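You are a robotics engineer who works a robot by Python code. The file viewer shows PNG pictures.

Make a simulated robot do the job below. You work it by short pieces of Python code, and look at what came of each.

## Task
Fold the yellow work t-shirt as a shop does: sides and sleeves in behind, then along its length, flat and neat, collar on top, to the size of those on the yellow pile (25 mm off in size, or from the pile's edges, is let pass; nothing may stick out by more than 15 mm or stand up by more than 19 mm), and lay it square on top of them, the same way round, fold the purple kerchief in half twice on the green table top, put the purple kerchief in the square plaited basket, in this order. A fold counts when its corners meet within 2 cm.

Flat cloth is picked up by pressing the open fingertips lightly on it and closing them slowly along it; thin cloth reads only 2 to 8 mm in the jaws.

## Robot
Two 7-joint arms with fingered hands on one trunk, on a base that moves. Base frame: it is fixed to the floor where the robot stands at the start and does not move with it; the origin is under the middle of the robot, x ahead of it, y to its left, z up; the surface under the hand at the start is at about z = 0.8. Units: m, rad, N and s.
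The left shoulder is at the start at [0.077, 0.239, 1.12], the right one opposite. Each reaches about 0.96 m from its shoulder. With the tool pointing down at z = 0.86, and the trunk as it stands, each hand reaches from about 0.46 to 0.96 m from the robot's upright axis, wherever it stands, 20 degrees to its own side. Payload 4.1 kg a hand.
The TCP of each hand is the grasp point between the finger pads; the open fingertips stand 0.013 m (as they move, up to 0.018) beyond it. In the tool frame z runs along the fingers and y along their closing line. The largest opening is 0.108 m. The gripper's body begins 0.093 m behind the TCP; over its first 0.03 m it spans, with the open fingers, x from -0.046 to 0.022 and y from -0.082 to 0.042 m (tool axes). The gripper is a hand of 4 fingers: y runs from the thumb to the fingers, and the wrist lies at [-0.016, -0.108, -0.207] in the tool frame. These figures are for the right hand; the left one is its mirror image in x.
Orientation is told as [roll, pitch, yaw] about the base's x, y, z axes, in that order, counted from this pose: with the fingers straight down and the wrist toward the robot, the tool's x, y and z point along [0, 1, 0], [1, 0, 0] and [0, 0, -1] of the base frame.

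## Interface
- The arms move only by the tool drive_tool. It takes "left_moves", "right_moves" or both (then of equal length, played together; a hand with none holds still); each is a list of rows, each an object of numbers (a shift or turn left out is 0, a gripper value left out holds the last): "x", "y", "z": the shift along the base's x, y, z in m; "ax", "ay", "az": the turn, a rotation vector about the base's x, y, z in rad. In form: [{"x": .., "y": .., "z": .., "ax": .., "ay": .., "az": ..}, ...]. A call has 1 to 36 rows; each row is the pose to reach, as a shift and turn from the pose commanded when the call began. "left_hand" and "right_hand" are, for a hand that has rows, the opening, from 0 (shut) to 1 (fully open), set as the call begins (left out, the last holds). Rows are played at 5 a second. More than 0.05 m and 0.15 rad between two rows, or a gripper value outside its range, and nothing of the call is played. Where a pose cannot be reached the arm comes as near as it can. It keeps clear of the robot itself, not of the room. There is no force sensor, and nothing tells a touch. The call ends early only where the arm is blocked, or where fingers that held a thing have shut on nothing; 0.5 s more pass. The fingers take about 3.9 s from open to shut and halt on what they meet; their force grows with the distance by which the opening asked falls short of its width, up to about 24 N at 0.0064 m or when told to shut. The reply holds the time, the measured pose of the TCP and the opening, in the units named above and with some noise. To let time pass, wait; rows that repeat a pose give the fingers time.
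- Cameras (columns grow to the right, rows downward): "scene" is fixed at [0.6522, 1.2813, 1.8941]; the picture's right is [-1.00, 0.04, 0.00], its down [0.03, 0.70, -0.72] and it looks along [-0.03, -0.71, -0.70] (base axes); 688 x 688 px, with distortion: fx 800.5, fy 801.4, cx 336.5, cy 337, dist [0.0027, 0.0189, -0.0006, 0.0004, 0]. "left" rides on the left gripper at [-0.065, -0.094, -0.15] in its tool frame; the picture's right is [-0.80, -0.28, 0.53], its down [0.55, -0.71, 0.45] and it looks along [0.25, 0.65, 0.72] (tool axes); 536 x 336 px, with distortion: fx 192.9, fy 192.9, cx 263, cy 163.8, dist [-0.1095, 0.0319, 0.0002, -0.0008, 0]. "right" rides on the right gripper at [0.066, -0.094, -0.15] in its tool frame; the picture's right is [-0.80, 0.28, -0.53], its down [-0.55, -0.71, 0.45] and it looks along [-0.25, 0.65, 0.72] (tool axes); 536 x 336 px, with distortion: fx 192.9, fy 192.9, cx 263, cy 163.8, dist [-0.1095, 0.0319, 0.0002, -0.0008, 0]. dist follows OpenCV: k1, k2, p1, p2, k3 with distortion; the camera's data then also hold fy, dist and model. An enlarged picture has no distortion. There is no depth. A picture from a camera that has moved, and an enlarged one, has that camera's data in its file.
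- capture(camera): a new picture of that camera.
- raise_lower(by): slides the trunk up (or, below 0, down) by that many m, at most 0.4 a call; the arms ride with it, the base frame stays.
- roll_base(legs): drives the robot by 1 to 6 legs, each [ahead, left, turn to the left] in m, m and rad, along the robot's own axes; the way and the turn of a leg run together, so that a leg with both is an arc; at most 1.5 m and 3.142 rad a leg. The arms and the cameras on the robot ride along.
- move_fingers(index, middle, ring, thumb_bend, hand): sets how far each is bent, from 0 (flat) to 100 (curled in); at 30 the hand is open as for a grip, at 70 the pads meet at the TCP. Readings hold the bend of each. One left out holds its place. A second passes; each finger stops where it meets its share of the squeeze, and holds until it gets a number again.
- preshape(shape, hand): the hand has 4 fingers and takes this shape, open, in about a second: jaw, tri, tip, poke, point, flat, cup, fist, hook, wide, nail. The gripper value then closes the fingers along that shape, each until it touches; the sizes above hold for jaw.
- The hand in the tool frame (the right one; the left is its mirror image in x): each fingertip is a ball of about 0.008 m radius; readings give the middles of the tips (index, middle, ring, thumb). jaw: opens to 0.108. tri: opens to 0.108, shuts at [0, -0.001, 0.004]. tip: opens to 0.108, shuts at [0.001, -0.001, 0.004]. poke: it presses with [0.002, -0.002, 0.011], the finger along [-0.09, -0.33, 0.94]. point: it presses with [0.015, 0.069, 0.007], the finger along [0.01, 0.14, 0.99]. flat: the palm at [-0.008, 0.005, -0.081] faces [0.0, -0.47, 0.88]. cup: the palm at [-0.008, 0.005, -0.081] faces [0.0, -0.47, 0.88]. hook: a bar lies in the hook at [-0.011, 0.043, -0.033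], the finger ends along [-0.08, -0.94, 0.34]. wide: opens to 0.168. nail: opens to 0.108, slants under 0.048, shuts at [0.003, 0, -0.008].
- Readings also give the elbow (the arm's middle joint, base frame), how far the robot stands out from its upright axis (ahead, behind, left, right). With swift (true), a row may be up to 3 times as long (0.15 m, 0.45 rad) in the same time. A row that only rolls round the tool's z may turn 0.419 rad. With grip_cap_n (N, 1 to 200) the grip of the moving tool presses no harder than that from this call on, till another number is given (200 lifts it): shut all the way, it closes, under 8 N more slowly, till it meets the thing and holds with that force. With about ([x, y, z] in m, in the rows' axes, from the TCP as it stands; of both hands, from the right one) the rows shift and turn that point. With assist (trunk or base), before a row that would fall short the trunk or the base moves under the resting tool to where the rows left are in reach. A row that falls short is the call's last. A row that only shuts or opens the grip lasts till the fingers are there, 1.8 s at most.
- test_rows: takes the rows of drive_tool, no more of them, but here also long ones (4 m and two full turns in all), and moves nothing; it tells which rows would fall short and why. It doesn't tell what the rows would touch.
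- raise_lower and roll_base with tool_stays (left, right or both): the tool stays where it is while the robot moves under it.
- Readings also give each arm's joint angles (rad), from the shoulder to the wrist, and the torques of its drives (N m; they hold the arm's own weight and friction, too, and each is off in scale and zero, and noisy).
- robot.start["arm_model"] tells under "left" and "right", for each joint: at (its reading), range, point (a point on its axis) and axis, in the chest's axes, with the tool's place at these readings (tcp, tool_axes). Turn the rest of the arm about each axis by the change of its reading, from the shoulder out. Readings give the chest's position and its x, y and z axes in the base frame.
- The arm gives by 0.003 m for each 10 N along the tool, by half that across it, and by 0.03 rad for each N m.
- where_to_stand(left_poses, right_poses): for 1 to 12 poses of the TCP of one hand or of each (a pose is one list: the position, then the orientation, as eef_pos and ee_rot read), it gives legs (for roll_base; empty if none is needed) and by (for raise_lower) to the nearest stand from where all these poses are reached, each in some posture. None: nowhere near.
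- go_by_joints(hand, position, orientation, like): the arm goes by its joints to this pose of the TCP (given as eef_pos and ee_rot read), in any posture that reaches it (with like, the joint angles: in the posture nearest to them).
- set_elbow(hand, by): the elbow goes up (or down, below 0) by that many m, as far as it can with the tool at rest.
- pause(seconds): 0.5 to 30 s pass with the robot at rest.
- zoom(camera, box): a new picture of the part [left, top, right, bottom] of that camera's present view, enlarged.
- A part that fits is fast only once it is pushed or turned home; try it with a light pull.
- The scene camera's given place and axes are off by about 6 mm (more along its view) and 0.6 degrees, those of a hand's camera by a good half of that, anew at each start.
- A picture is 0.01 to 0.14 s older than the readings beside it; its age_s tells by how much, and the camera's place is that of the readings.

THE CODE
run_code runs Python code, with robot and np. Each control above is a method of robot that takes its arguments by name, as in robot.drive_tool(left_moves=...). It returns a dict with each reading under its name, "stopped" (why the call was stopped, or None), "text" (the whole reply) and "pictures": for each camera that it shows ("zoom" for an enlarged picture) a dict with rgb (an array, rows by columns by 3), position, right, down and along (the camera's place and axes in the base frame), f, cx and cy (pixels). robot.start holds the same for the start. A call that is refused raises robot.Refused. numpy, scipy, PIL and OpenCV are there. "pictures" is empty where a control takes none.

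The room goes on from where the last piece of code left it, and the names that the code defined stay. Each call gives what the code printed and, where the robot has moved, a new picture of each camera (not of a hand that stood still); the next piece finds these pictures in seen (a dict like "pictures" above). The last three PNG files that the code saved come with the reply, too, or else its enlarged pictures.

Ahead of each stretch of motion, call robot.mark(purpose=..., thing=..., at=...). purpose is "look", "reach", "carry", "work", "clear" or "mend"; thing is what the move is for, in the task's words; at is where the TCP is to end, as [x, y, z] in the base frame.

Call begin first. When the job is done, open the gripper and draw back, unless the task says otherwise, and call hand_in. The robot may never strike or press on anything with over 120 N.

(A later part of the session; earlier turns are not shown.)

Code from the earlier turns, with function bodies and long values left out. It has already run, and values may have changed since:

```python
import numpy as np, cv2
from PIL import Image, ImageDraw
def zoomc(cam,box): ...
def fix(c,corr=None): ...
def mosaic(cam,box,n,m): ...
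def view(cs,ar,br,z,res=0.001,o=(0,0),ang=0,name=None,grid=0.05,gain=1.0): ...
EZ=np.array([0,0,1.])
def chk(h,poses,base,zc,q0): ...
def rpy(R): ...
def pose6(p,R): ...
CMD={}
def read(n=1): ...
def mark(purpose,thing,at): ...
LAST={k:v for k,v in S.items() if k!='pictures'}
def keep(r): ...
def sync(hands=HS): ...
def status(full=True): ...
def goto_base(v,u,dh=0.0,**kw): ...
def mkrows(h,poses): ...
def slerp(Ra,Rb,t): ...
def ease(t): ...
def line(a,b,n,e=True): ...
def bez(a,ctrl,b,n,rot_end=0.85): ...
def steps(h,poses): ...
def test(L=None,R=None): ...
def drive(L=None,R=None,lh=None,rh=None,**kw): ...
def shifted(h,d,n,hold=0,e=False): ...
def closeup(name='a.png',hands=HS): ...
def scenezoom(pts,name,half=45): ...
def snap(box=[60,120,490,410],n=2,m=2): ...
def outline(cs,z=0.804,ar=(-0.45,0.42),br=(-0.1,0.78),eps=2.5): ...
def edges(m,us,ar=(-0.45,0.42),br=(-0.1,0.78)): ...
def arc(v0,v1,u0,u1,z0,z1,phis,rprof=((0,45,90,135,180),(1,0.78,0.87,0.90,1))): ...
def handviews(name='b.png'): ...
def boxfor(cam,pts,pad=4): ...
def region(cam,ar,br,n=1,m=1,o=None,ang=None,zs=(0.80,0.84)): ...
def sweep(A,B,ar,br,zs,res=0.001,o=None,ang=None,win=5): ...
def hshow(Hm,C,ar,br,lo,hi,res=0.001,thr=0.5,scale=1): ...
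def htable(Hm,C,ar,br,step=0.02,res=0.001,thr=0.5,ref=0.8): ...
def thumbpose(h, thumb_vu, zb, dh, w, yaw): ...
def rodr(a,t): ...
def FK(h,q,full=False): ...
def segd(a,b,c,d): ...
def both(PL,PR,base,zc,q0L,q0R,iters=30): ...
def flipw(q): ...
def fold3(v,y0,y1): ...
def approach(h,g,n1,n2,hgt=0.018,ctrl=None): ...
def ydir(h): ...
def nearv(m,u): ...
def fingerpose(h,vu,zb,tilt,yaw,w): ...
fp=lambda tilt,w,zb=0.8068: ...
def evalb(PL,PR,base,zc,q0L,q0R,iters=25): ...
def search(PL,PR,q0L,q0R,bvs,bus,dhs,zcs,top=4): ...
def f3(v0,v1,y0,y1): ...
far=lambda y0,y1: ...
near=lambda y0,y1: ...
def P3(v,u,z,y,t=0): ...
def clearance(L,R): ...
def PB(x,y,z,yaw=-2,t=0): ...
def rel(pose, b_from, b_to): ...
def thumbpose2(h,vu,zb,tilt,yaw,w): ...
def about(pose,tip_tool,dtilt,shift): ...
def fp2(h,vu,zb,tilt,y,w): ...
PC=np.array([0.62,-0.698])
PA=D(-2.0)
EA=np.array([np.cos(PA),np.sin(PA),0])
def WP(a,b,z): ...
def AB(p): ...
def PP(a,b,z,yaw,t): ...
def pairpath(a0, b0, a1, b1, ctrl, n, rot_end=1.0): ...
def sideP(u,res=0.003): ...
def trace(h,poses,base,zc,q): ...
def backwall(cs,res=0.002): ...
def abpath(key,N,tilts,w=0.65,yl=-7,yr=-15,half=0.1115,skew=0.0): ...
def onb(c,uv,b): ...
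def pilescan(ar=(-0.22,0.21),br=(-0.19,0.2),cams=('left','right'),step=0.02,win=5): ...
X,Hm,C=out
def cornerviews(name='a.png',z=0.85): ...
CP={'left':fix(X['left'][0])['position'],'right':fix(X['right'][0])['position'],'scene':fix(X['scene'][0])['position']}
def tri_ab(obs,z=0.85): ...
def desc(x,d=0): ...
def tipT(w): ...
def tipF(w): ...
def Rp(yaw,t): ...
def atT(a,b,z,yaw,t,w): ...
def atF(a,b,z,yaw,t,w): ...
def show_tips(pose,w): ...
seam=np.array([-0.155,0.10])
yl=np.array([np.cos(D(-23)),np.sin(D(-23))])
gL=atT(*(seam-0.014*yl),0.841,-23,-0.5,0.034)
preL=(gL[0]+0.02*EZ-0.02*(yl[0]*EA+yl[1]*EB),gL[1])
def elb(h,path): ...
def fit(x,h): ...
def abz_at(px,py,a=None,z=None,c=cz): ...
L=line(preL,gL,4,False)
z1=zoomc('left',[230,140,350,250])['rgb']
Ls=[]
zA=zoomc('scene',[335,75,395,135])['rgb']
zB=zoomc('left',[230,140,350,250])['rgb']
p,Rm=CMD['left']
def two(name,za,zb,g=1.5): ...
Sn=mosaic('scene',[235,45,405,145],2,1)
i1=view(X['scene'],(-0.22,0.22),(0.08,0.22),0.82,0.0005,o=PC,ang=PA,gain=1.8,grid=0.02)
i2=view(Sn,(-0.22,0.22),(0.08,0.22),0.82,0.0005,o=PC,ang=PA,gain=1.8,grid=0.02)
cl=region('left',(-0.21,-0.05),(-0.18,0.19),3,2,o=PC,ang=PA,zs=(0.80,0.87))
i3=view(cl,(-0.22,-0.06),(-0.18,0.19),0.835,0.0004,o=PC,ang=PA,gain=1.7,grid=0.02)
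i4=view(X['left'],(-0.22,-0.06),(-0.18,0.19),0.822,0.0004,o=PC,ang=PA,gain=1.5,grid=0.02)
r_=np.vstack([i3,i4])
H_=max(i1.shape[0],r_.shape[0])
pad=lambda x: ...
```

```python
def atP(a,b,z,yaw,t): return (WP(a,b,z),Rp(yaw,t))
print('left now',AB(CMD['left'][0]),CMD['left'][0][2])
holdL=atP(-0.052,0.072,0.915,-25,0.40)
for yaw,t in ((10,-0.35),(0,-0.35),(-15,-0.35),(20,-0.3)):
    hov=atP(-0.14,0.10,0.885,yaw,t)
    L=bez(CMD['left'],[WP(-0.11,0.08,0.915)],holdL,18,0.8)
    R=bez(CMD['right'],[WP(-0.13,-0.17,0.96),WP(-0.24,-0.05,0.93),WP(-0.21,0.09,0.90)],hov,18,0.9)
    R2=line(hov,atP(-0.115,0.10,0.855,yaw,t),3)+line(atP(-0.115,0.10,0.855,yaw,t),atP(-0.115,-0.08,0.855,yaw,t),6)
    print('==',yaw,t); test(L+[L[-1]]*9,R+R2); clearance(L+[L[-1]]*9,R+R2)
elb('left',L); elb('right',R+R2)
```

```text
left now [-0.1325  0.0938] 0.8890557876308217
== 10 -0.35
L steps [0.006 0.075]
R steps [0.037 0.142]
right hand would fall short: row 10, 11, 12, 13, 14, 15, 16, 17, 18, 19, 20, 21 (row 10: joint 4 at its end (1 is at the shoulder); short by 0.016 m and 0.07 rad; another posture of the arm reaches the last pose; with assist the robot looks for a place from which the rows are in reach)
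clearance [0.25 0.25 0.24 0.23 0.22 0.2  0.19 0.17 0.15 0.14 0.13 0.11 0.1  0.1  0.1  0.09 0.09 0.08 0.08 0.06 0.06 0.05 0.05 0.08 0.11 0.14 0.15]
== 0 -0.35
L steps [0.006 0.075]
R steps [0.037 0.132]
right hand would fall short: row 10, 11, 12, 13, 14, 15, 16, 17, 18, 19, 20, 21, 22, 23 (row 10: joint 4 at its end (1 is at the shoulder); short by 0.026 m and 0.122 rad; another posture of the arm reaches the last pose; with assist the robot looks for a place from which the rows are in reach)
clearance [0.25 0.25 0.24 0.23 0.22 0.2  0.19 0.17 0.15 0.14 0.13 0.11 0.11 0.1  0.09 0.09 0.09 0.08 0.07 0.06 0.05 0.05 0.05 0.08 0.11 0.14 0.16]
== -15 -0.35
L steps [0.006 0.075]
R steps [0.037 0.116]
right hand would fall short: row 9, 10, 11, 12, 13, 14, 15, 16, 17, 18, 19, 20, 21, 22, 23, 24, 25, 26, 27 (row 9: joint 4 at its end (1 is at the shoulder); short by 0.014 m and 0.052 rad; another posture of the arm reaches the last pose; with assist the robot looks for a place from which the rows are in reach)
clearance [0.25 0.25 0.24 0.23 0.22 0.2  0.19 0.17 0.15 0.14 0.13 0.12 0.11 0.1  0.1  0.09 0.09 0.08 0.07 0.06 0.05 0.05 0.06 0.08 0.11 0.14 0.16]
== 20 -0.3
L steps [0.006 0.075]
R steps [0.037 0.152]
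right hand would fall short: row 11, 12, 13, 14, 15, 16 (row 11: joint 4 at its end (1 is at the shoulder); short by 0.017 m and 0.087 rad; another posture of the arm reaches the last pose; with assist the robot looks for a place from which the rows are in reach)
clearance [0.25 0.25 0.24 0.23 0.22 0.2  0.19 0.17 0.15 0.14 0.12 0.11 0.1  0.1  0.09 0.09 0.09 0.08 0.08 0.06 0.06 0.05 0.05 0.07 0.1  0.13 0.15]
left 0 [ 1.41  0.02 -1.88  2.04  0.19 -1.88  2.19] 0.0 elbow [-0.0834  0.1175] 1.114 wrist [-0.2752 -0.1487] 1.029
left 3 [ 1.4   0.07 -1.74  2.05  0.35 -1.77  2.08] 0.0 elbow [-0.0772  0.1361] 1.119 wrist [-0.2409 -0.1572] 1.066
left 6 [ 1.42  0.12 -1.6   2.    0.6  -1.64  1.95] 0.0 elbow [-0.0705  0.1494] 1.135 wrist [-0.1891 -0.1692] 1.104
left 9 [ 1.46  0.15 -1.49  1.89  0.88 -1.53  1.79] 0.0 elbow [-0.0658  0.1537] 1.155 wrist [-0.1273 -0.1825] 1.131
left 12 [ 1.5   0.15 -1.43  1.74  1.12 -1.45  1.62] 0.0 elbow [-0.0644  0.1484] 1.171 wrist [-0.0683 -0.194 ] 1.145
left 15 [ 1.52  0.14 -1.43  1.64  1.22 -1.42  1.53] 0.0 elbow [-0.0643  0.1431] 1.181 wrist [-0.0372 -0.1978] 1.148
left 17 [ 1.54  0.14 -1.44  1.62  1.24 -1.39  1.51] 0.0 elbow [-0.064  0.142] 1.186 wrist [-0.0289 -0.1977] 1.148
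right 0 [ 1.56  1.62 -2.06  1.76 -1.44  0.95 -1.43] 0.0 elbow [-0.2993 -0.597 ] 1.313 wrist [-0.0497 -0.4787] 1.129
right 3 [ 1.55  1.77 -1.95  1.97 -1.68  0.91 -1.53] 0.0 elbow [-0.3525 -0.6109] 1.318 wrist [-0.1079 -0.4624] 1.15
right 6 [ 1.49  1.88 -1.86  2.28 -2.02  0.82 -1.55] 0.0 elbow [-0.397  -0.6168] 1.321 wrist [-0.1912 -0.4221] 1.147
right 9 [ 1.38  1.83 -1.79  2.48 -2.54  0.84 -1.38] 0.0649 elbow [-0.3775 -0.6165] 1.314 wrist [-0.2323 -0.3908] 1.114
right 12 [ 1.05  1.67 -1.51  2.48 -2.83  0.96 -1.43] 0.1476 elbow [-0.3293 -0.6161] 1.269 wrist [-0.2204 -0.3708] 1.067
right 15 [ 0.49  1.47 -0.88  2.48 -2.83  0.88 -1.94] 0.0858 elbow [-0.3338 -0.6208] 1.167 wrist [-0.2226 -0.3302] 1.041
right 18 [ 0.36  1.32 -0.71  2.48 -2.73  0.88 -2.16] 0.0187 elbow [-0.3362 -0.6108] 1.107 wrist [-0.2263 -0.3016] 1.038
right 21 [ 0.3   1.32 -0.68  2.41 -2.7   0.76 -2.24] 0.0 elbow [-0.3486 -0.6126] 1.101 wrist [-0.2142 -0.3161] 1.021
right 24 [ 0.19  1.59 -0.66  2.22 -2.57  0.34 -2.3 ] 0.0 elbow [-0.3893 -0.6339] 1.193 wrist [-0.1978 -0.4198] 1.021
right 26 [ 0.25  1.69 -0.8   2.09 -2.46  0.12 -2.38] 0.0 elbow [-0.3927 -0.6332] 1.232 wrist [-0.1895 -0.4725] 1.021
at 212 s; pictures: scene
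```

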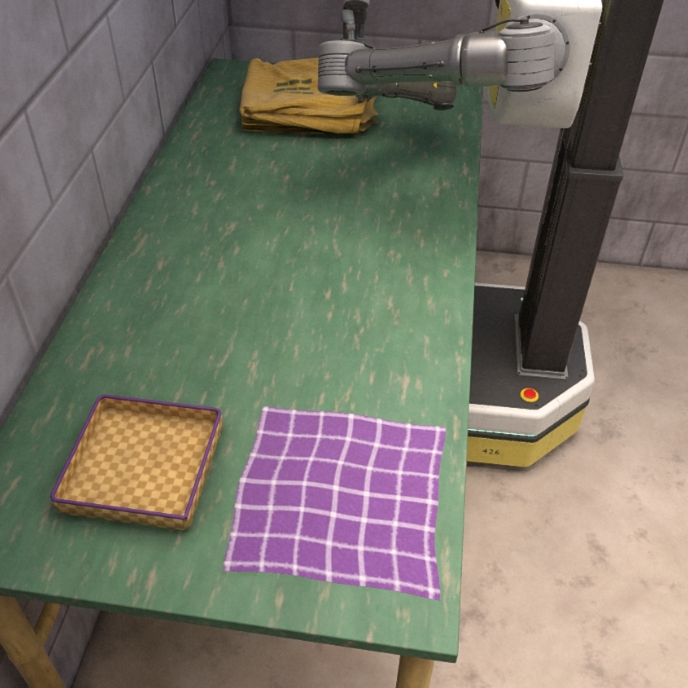

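```python
def handspheres(h,pose,w=0.0):
    s=[]; g=w/2
    def chain(pts,rs,n=4):
        for (p,q),(r0,r1) in zip(zip(pts[:-1],pts[1:]),zip(rs[:-1],rs[1:])):
            for t in np.linspace(0,1,n): s.append(np.r_[np.array(p)*(1-t)+np.array(q)*t,r0*(1-t)+r1*t])
    for x in (0.009,-0.01,-0.028): chain([(x,0.008+g,0.004),(x,0.024+0.85*g,-0.018),(x*1.1,0.038+0.55*g,-0.048),(x*1.2,0.030,-0.093)],[0.008,0.009,0.010,0.012])
    chain([(0.001,-0.009-g,0.003),(-0.003,-0.027-0.7*g,-0.02),(-0.008,-0.043-0.3*g,-0.055),(-0.01,-0.058,-0.10)],[0.008,0.010,0.014,0.024])
    for x in (0.003,-0.027): chain([(x,0.02,-0.105),(x,-0.035,-0.125),(x,-0.075,-0.16)],[0.02,0.026,0.03])
    chain([(-0.012,-0.07,-0.15),(-0.016,-0.108,-0.207)],[0.038,0.045])
    chain([(0.066,-0.094,-0.15),(0.072,-0.11,-0.168),(0.02,-0.11,-0.19)],[0.022,0.024,0.012])
    s=np.array(s)
    if h=='left': s[:,0]*=-1
    p,R=pose; return np.c_[p+s[:,:3]@R.T,s[:,3]]
def gap(pl,pr,wl=0,wr=0):
    A_=handspheres('left',pl,wl);B_=handspheres('right',pr,wr)
    d=np.linalg.norm(A_[:,None,:3]-B_[None,:,:3],axis=2)-A_[:,None,3]-B_[None,:,3]; i,j=np.unravel_index(d.argmin(),d.shape)
    return round(d.min(),3),i,j
for hl in (atP(-0.052,0.072,0.915,-25,0.40),atP(-0.052,0.072,0.915,-50,0.30),atP(-0.052,0.08,0.92,-70,0.1),atP(-0.06,0.09,0.92,-90,0.0),atP(-0.052,0.072,0.915,-40,0.55)):
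    print([[gap(hl,atP(-0.118,b_,0.855,yaw,t)) for b_ in (0.10,0.06,0.02)] for yaw,t in ((10,-0.35),(25,-0.45))])
```

```text
[[(np.float64(0.015), np.int64(37), np.int64(31)), (np.float64(0.021), np.int64(37), np.int64(7)), (np.float64(0.04), np.int64(0), np.int64(7))], [(np.float64(0.013), np.int64(37), np.int64(31)), (np.float64(0.027), np.int64(36), np.int64(19)), (np.float64(0.046), np.int64(36), np.int64(7))]]
[[(np.float64(0.017), np.int64(36), np.int64(31)), (np.float64(0.024), np.int64(36), np.int64(7)), (np.float64(0.036), np.int64(0), np.int64(7))], [(np.float64(0.016), np.int64(37), np.int64(31)), (np.float64(0.027), np.int64(0), np.int64(30)), (np.float64(0.044), np.int64(0), np.int64(7))]]
[[(np.float64(0.018), np.int64(0), np.int64(31)), (np.float64(0.025), np.int64(0), np.int64(19)), (np.float64(0.037), np.int64(2), np.int64(7))], [(np.float64(0.018), np.int64(0), np.int64(31)), (np.float64(0.028), np.int64(0), np.int64(19)), (np.float64(0.044), np.int64(1), np.int64(7))]]
[[(np.float64(0.008), np.int64(0), np.int64(31)), (np.float64(0.015), np.int64(0), np.int64(7)), (np.float64(0.033), np.int64(3), np.int64(7))], [(np.float64(0.006), np.int64(0), np.int64(31)), (np.float64(0.021), np.int64(2), np.int64(19)), (np.float64(0.038), np.int64(3), np.int64(7))]]
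[[(np.float64(0.016), np.int64(36), np.int64(31)), (np.float64(0.023), np.int64(36), np.int64(7)), (np.float64(0.037), np.int64(0), np.int64(7))], [(np.float64(0.015), np.int64(36), np.int64(31)), (np.float64(0.028), np.int64(0), np.int64(30)), (np.float64(0.045), np.int64(0), np.int64(6))]]
at 212 s; pictures: none, as the robot has not moved
```

```python
holdL=atP(-0.048,0.072,0.915,-45,0.30)
PL_=[CMD['left'],holdL,holdL,holdL,holdL]; PR_=[CMD['right'],atP(-0.21,-0.03,0.92,-15,-0.1),atP(-0.115,0.10,0.855,15,-0.35),atP(-0.115,0.01,0.855,15,-0.35),atP(-0.115,-0.08,0.855,5,-0.35)]
qL=np.array(LAST['left_joint angles']); qR=np.array(LAST['right_joint angles'])
o_=search(PL_,PR_,qL,qR,[-0.60,-0.65,-0.70,-0.75],[-0.015,0.03],[1.3,-8],[1.2,1.3],top=8)
```

```text
0.01 -0.6 -0.015 -8 1.2 0.13 0.31 [ 1.44  0.37 -1.41  1.62  1.15 -1.26  1.11] [ 0.57  1.32 -0.86  1.96 -2.52  0.49 -2.33]
   0.01 -0.6 0.03 1.3 1.2 0.13 0.31 [ 1.56  0.02 -1.43  1.26  1.25 -1.19  0.96] [ 0.09  1.52 -0.49  1.94 -2.45  0.31 -2.36]
   0.01 -0.6 0.03 1.3 1.3 0.13 0.33 [ 1.36 -0.08 -1.45  1.11  1.07 -1.13  0.9 ] [ 0.05  1.29 -0.53  1.76 -2.53  0.23 -2.51]
   0.01 -0.6 0.03 -8 1.2 0.13 0.32 [ 1.48  0.25 -1.41  1.47  1.17 -1.25  1.09] [ 0.64  1.41 -0.98  1.88 -2.44  0.33 -2.37]
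   0.01 -0.6 0.03 -8 1.3 0.13 0.35 [ 1.26  0.15 -1.38  1.34  0.96 -1.22  1.01] [ 0.44  1.21 -0.88  1.69 -2.52  0.25 -2.49]
   0.01 -0.65 -0.015 1.3 1.2 0.13 0.35 [ 1.52  0.09 -1.39  1.2   1.26 -1.18  0.81] [ 0.38  1.41 -0.69  1.91 -2.5   0.44 -2.3 ]
   0.01 -0.65 -0.015 -8 1.2 0.13 0.36 [ 1.44  0.33 -1.38  1.43  1.19 -1.23  0.95] [ 0.78  1.27 -1.06  1.82 -2.48  0.44 -2.31]
   0.01 -0.65 -0.015 -8 1.3 0.13 0.37 [ 1.24  0.23 -1.35  1.29  1.   -1.19  0.88] [ 0.57  1.09 -0.93  1.63 -2.57  0.34 -2.45]
at 212 s; pictures: none, as the robot has not moved
```

```python
mark('mend','yellow work t-shirt (hem flap under the left shoulder)',WP(-0.14,0.10,0.885))
goto_base(-0.64,-0.015,0.022,tool_stays='both'); status(False); sync()
hov=atP(-0.15,0.095,0.88,15,-0.35)
L=bez(CMD['left'],[WP(-0.11,0.08,0.915)],holdL,18,0.8)
R=bez(CMD['right'],[WP(-0.13,-0.17,0.96),WP(-0.24,-0.05,0.93),WP(-0.21,0.09,0.895)],hov,18,0.95)
print([gap(a_,b_)[0] for a_,b_ in zip(L,R)])
ok=test(L,R)
if ok:
    drive(L,R,rh=0.0); status()
    two('a.png',zoomc('scene',[300,65,400,140])['rgb'],zoomc('right',[130,110,330,290])['rgb'])
```

```text
leg [-0.11258071144503175, 0.002686163231298975, 1.3782280623764187e-05]
t 215.6 stopped None base vu [-0.6433 -0.0138] dh 0.015 chest z 1.1984
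  left vu [-0.1003 -0.2106] z 0.8885 rot [ 0.002 -0.499 -0.44 ] w 0.0 err [-0.0024 -0.0005 -0.0006] tipz [0.878  0.8784 0.8796 0.8735]
  right vu [-0.0293 -0.4519] z 0.8873 rot [-0.005  0.597 -1.607] w 0.0393 err [-0.0026 -0.0009 -0.0008] tipz [0.8594 0.86   0.8636 0.8925]
[np.float64(0.204), np.float64(0.199), np.float64(0.192), np.float64(0.182), np.float64(0.159), np.float64(0.136), np.float64(0.105), np.float64(0.055), np.float64(0.015), np.float64(0.009), np.float64(0.04), np.float64(0.044), np.float64(0.044), np.float64(0.052), np.float64(0.058), np.float64(0.055), np.float64(0.05), np.float64(0.046)]
L steps [0.007 0.073]
R steps [0.028 0.14 ]
every row is in reach
t 219.9 stopped None base vu [-0.6433 -0.0138] dh 0.015 chest z 1.1985
  left vu [-0.0108 -0.2182] z 0.9150 rot [-0.003  0.298 -0.82 ] w 0.0 err [ 0.0003 -0.0002  0.    ] tipz [0.9003 0.9012 0.9053 0.9053]
     q [1.696, 0.131, -1.641, 1.274, 1.466, -0.988, 0.915] elbow [0.47, -0.2571, 1.237] tq [23.6, 9.3, 7.05, -2.9, -1.31, 0.46, 0.05]
  right vu [-0.1163 -0.211 ] z 0.8803 rot [ 0.    -0.349  0.225] w 0.0 err [-0.0008  0.0004  0.0003] tipz [0.8691 0.8703 0.8733 0.8676]
     q [0.855, 1.339, -1.166, 2.339, -2.848, 0.822, -1.838] elbow [0.15, -0.917, 1.171] tq [14.37, 8.79, 8.88, 1.81, -0.24, -0.52, -0.25]
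at 220 s; pictures: scene, right, left, a.png
```

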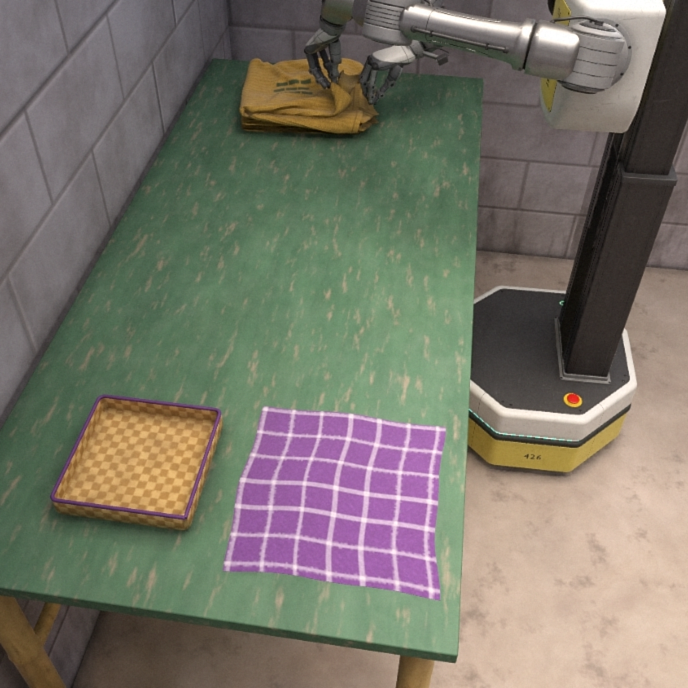

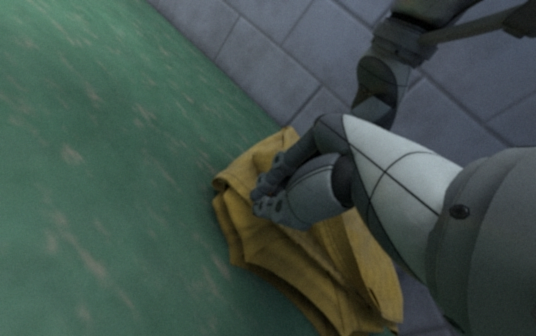

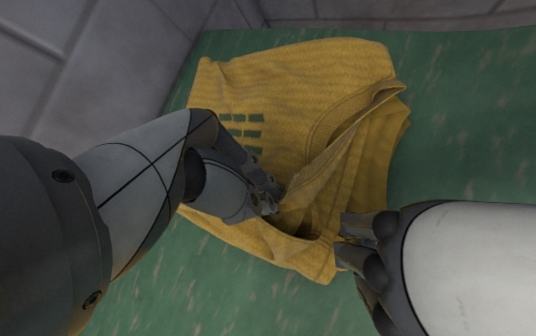

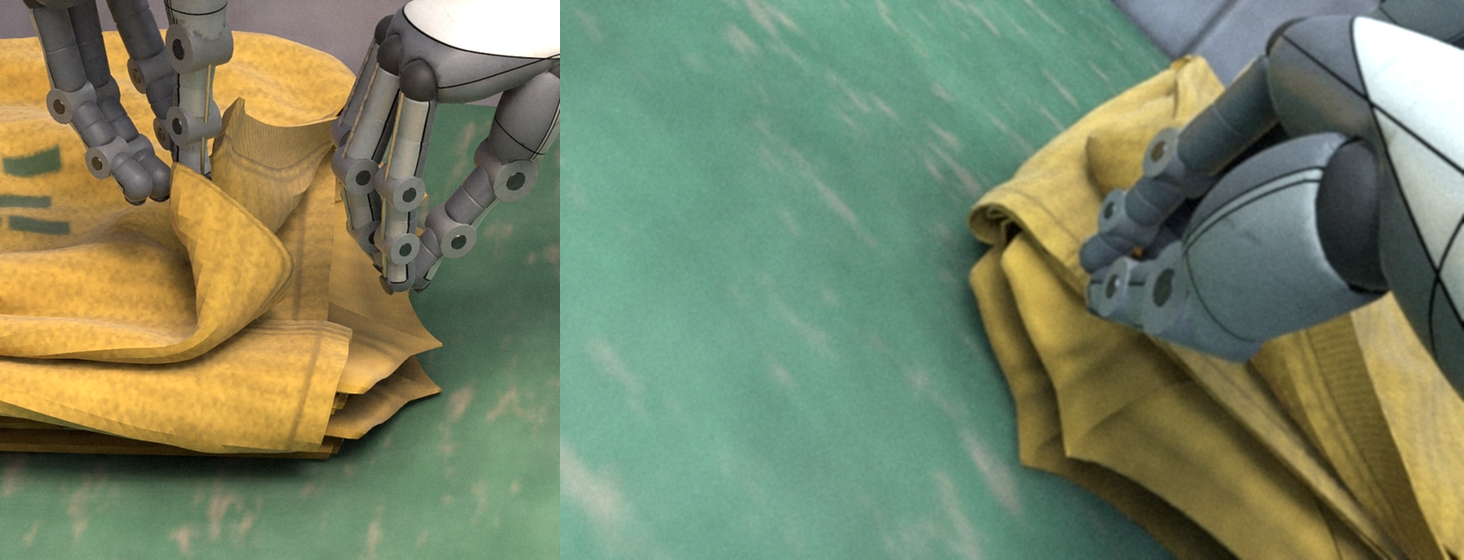

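```python
def trio(ar,br,z,res=0.0005,name='a.png',cams=('left','right','scene'),gain=1.6,grid=0.02,vert=True,box=[290,60,400,145]):
    Y={h:(region(h,ar,br,3,2,o=PC,ang=PA,zs=(0.81,0.88)) if h!='scene' else mosaic('scene',box,1,1)) for h in cams}
    for h in cams: CP[h]=fix(Y[h][0])['position']
    ims=[view(Y[h],ar,br,z,res,o=PC,ang=PA,gain=gain,grid=grid) for h in cams]
    Image.fromarray(np.vstack(ims) if vert else np.hstack(ims)).save(name); return Y
Y=trio((-0.19,-0.02),(-0.19,0.2),0.843,0.0004)
print({k:(AB(v),round(v[2],3)) for k,v in CP.items()})
```

```text
{'left': (array([-0.1247,  0.0594]), np.float64(1.087)), 'right': (array([-0.3037,  0.1263]), np.float64(0.989)), 'scene': (array([-0.0405,  1.9788]), np.float64(1.89))}
at 224 s; pictures: a.png
```

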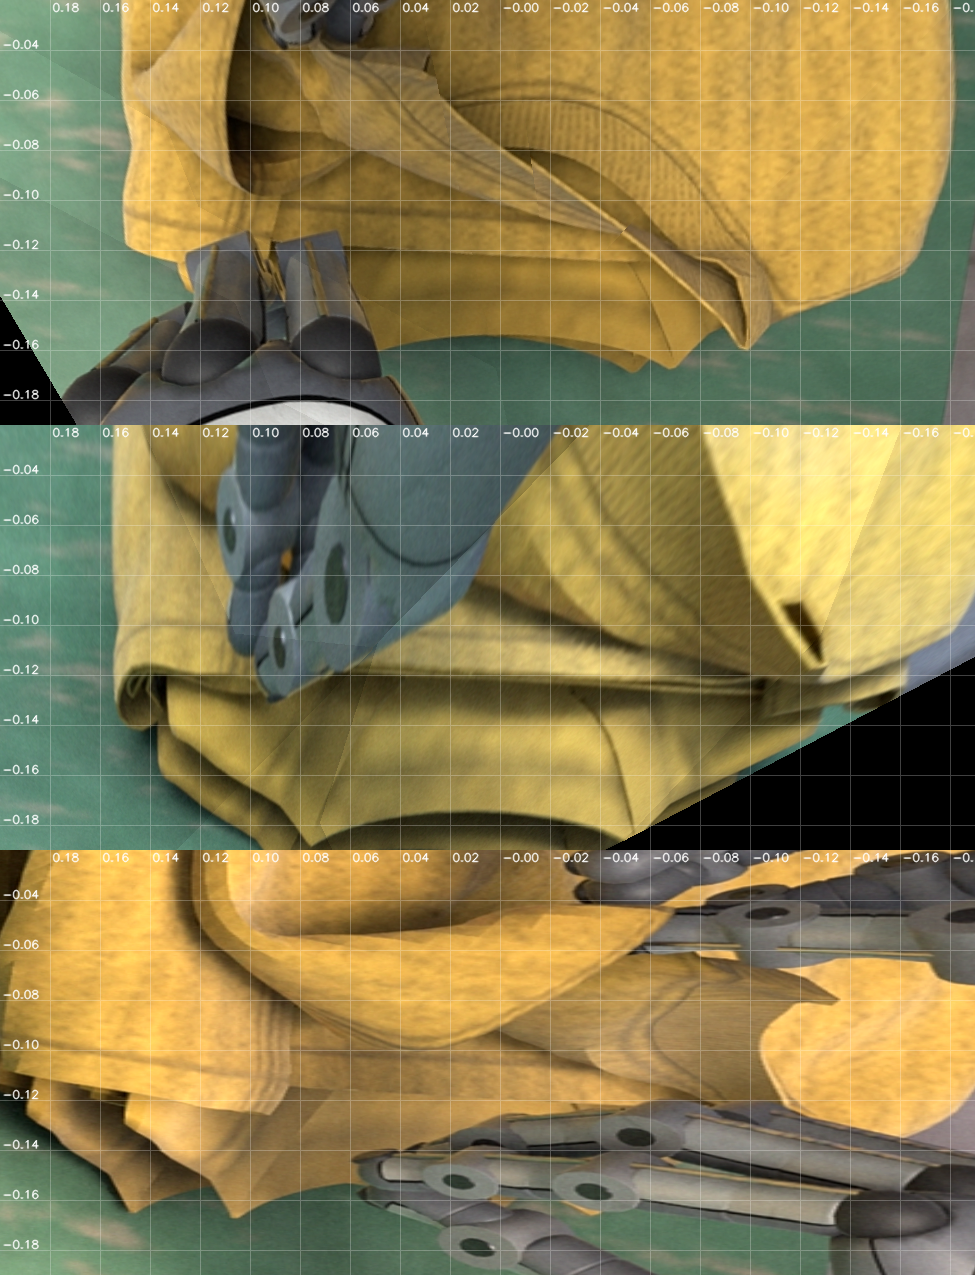

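```python
g1=atP(-0.109,0.112,0.8535,15,-0.33)
hl2=(holdL[0]+0.008*EA,holdL[1])
R=bez(CMD['right'],[WP(-0.115,0.112,0.875)],g1,6,0.8); L=line(CMD['left'],hl2,6)
g2=atP(-0.111,0.082,0.8535,15,-0.33)
print([gap(a_,b_)[0] for a_,b_ in zip(L,R)])
ok=test(L+[L[-1]]*10,R+line(g1,atP(-0.115,0.025,0.8535,15,-0.33),10))
if ok:
    mark('mend','yellow work t-shirt (left hem flap)',g2[0])
    drive(L,R); status(False)
    zA=zoomc('scene',[325,85,395,140])['rgb']
    drive(None,line(g1,g2,5)); status(False)
    two('b.png',zA,zoomc('scene',[325,85,395,140])['rgb'])
    Y=trio((-0.19,-0.02),(-0.19,0.2),0.843,0.0004)
```

```text
[np.float64(0.038), np.float64(0.029), np.float64(0.021), np.float64(0.017), np.float64(0.016), np.float64(0.017)]
L steps [0.002 0.   ]
R steps [0.012 0.005]
every row is in reach
t 229.8 stopped None base vu [-0.6433 -0.0138] dh 0.015 chest z 1.1986
  left vu [-0.0032 -0.2165] z 0.9148 rot [-0.002  0.297 -0.82 ] w 0.0 err [ 0.0001  0.0002 -0.0002] tipz [0.9001 0.9026 0.9051 0.9054]
  right vu [-0.0781 -0.1874] z 0.8547 rot [-0.002 -0.333  0.227] w 0.0 err [-0.0004  0.0007  0.0012] tipz [0.8428 0.844  0.8466 0.8459]
t 231.3 stopped None base vu [-0.6432 -0.0138] dh 0.015 chest z 1.1986
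  left vu [-0.0032 -0.2165] z 0.9148 rot [-0.002  0.297 -0.82 ] w 0.0 err [ 0.0001  0.0002 -0.0002] tipz [0.9001 0.9025 0.9051 0.9054]
  right vu [-0.0754 -0.2171] z 0.8544 rot [ 0.    -0.333  0.227] w 0.0 err [-0.0003  0.001   0.0009] tipz [0.8426 0.8437 0.8462 0.8456]
at 232 s; pictures: scene, right, left, b.png, a.png
```

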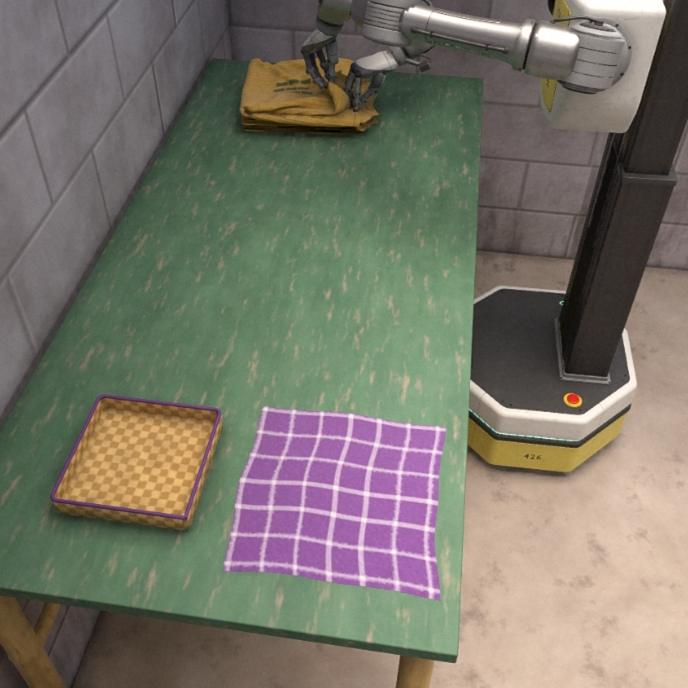

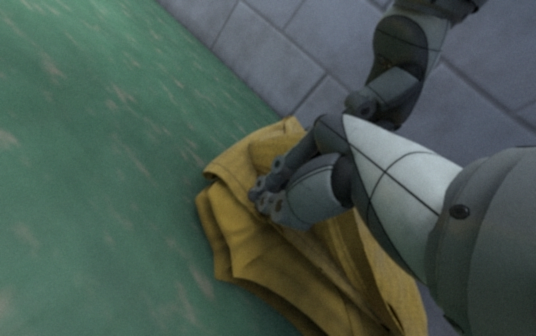

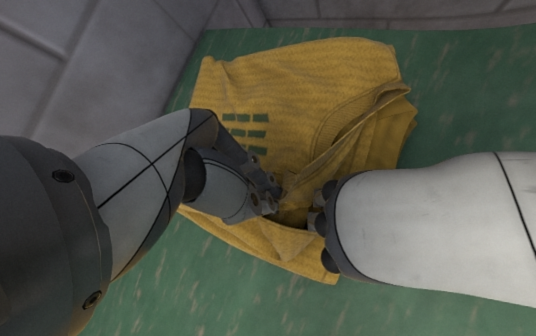

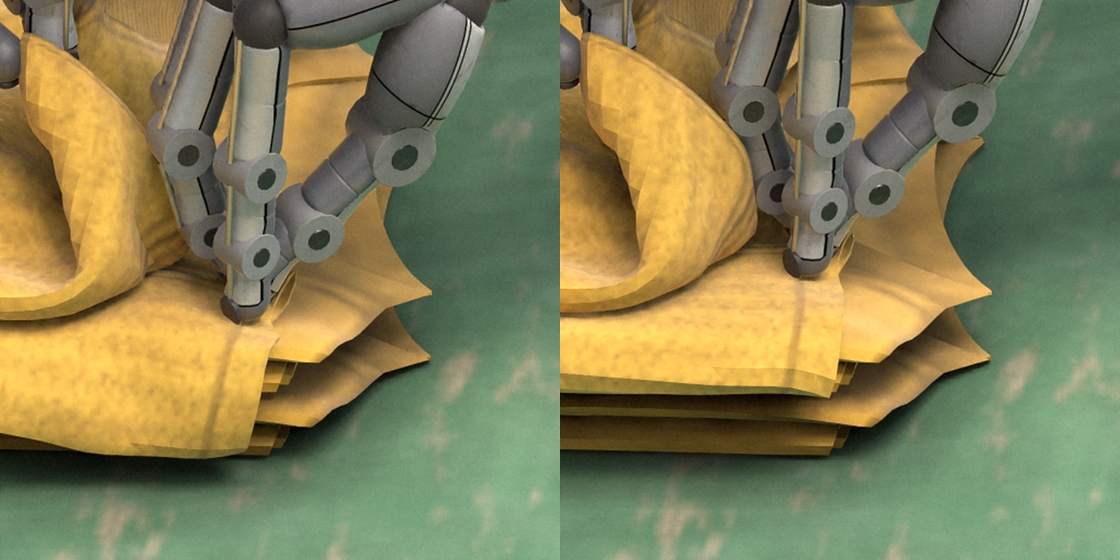

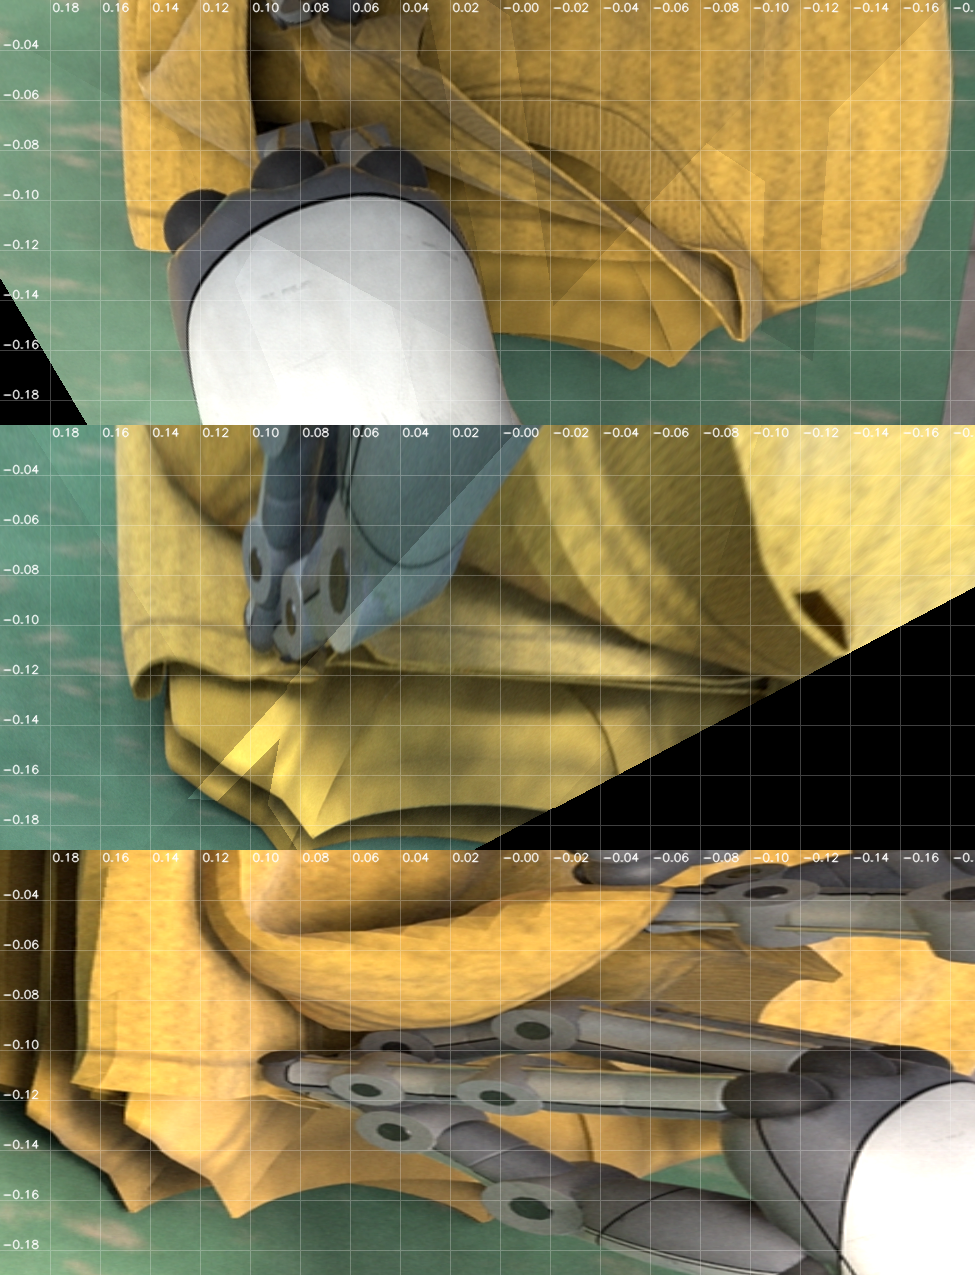

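```python
two('a.png',zoomc('right',[195,150,275,235])['rgb'],zoomc('right',[240,195,340,290])['rgb'],g=2.0)
```

```text
at 236 s; pictures: a.png
```

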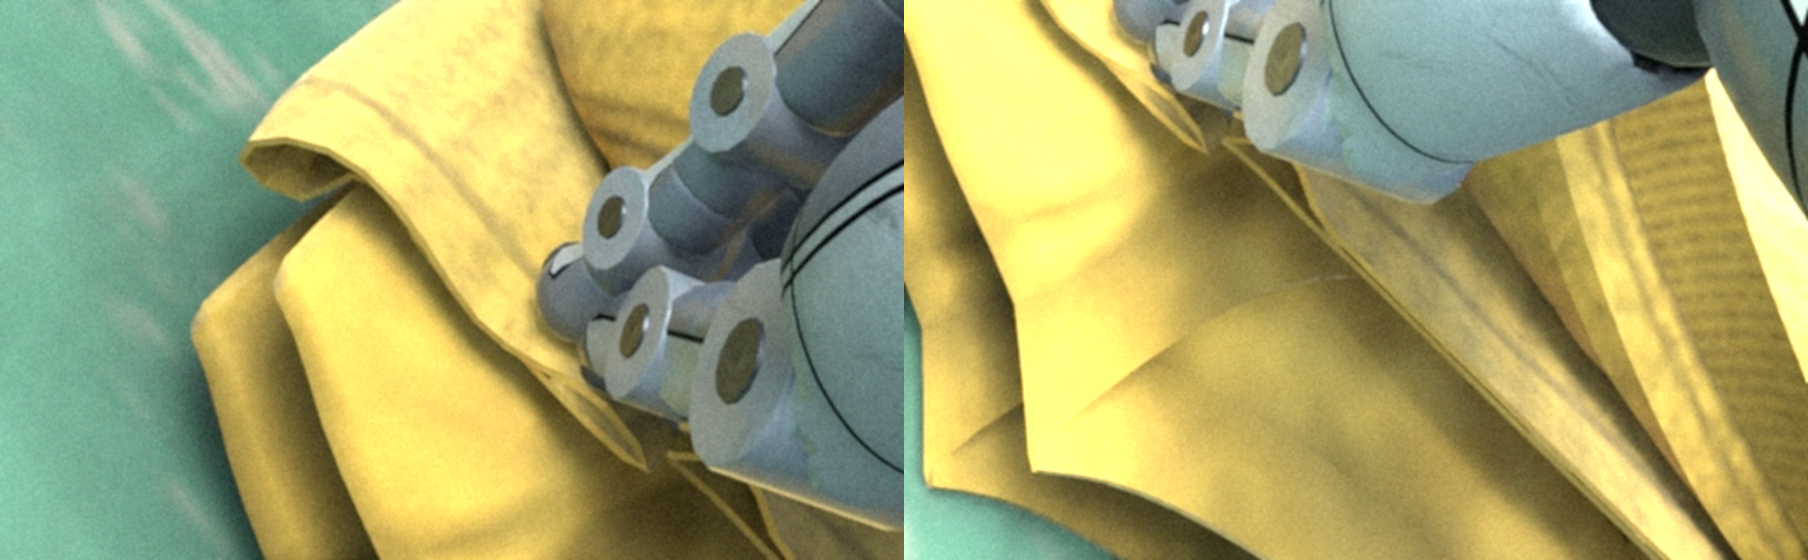

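```python
g2b=atP(-0.111,0.082,0.8555,15,-0.33); g3=atP(-0.114,0.054,0.8555,15,-0.33)
drive(None,[g2b]+line(g2b,g3,5)); status(False)
two('b.png',zoomc('scene',[325,85,395,140])['rgb'],zoomc('right',[185,150,325,270])['rgb'],g=1.8)
Y=trio((-0.19,-0.02),(-0.19,0.2),0.843,0.0004,cams=('left','right'))
```

```text
t 241.6 stopped None base vu [-0.6432 -0.0138] dh 0.015 chest z 1.1992
  left vu [-0.0028 -0.2172] z 0.9150 rot [-0.002  0.299 -0.82 ] w 0.0 err [ 0.0003 -0.0006  0.    ] tipz [0.9004 0.9027 0.9053 0.9056]
  right vu [-0.074  -0.2457] z 0.8558 rot [-0.002 -0.333  0.225] w 0.0 err [-0.0005  0.0005  0.0003] tipz [0.8439 0.8466 0.8477 0.847 ]
at 243 s; pictures: scene, right, b.png, a.png
```

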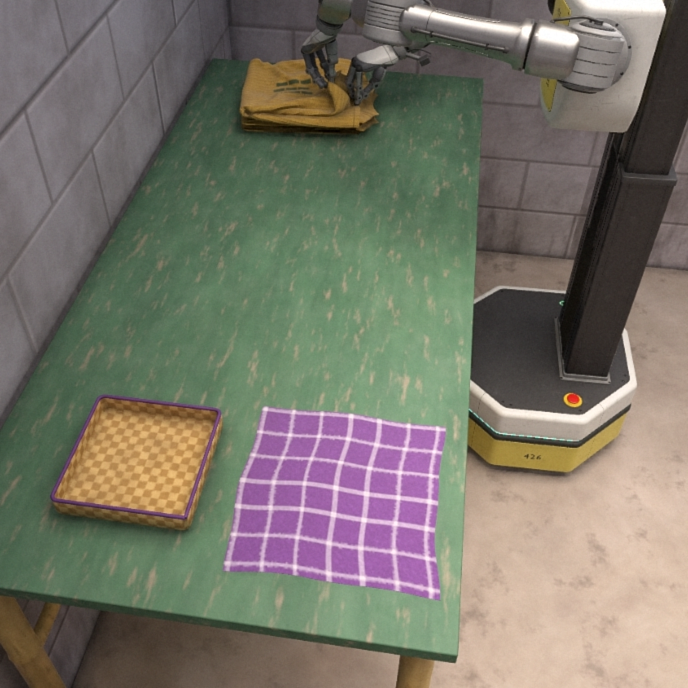

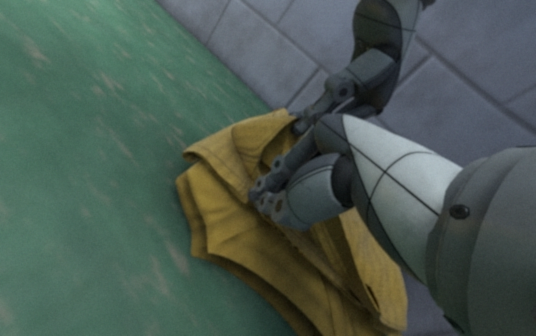

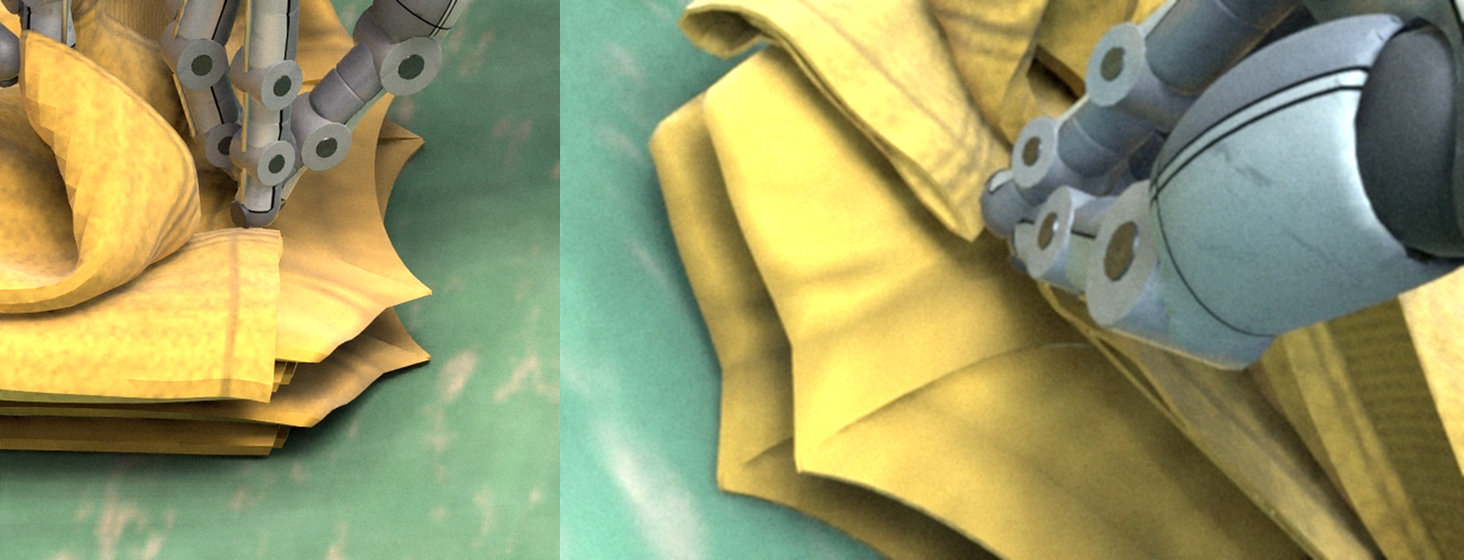

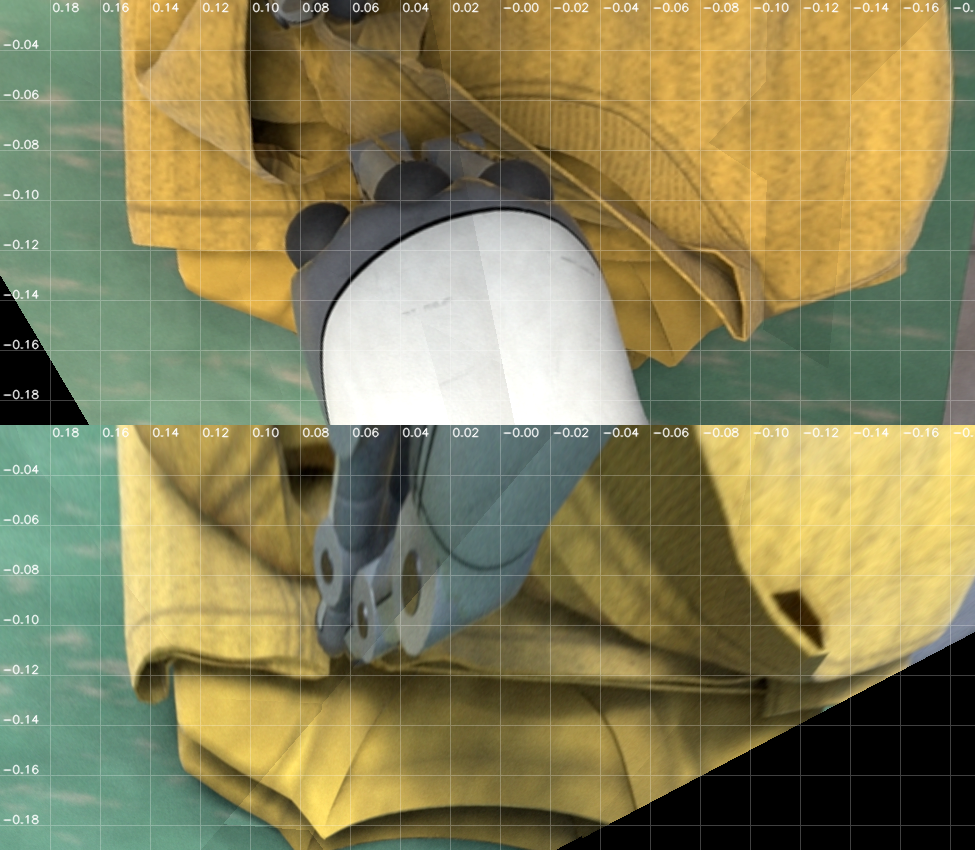

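```python
pre=atT(-0.158,0.082,0.862,12,-0.45,0.026); print(show_tips(pre,0.026))
up=(CMD['right'][0]+0.014*EZ-0.004*EA,CMD['right'][1])
R=line(CMD['right'],up,2,False)
ok=test(None,R+line(up,pre,5))
if ok:
    drive(None,R); drive(None,line(up,pre,5),rh=0.026/0.108); status()
    two('b.png',zoomc('scene',[325,85,395,140])['rgb'],zoomc('right',[200,150,340,270])['rgb'],g=1.8)
    Y=trio((-0.19,-0.02),(-0.19,0.2),0.843,0.0004)
```

```text
('T', array([-0.158,  0.082,  0.862]), 'F', array([-0.1206,  0.09  ,  0.8794]))
R steps [0.01  0.032]
every row is in reach
t 245.6 stopped None base vu [-0.6433 -0.0138] dh 0.015 chest z 1.1978
  left vu [-0.0025 -0.2169] z 0.9149 rot [-0.003  0.299 -0.82 ] w 0.0 err [ 0.0007 -0.0003 -0.0001] tipz [0.9004 0.9026 0.9052 0.9055]
     q [1.693, 0.124, -1.634, 1.239, 1.478, -0.99, 0.88] elbow [0.469, -0.259, 1.234] tq [23.26, 8.78, 7.79, -3.24, -1.28, 0.32, 0.05]
  right vu [-0.1053 -0.2186] z 0.8740 rot [ 0.002 -0.449  0.176] w 0.0252 err [-0.0004  0.0005  0.0002] tipz [0.8712 0.8716 0.8751 0.854 ]
     q [0.4, 1.215, -0.677, 2.306, -2.861, 0.812, -2.098] elbow [0.089, -0.911, 1.076] tq [13.38, 9.91, 8.83, 2.82, 0.13, -0.75, -0.32]
at 246 s; pictures: scene, right, b.png, a.png
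```

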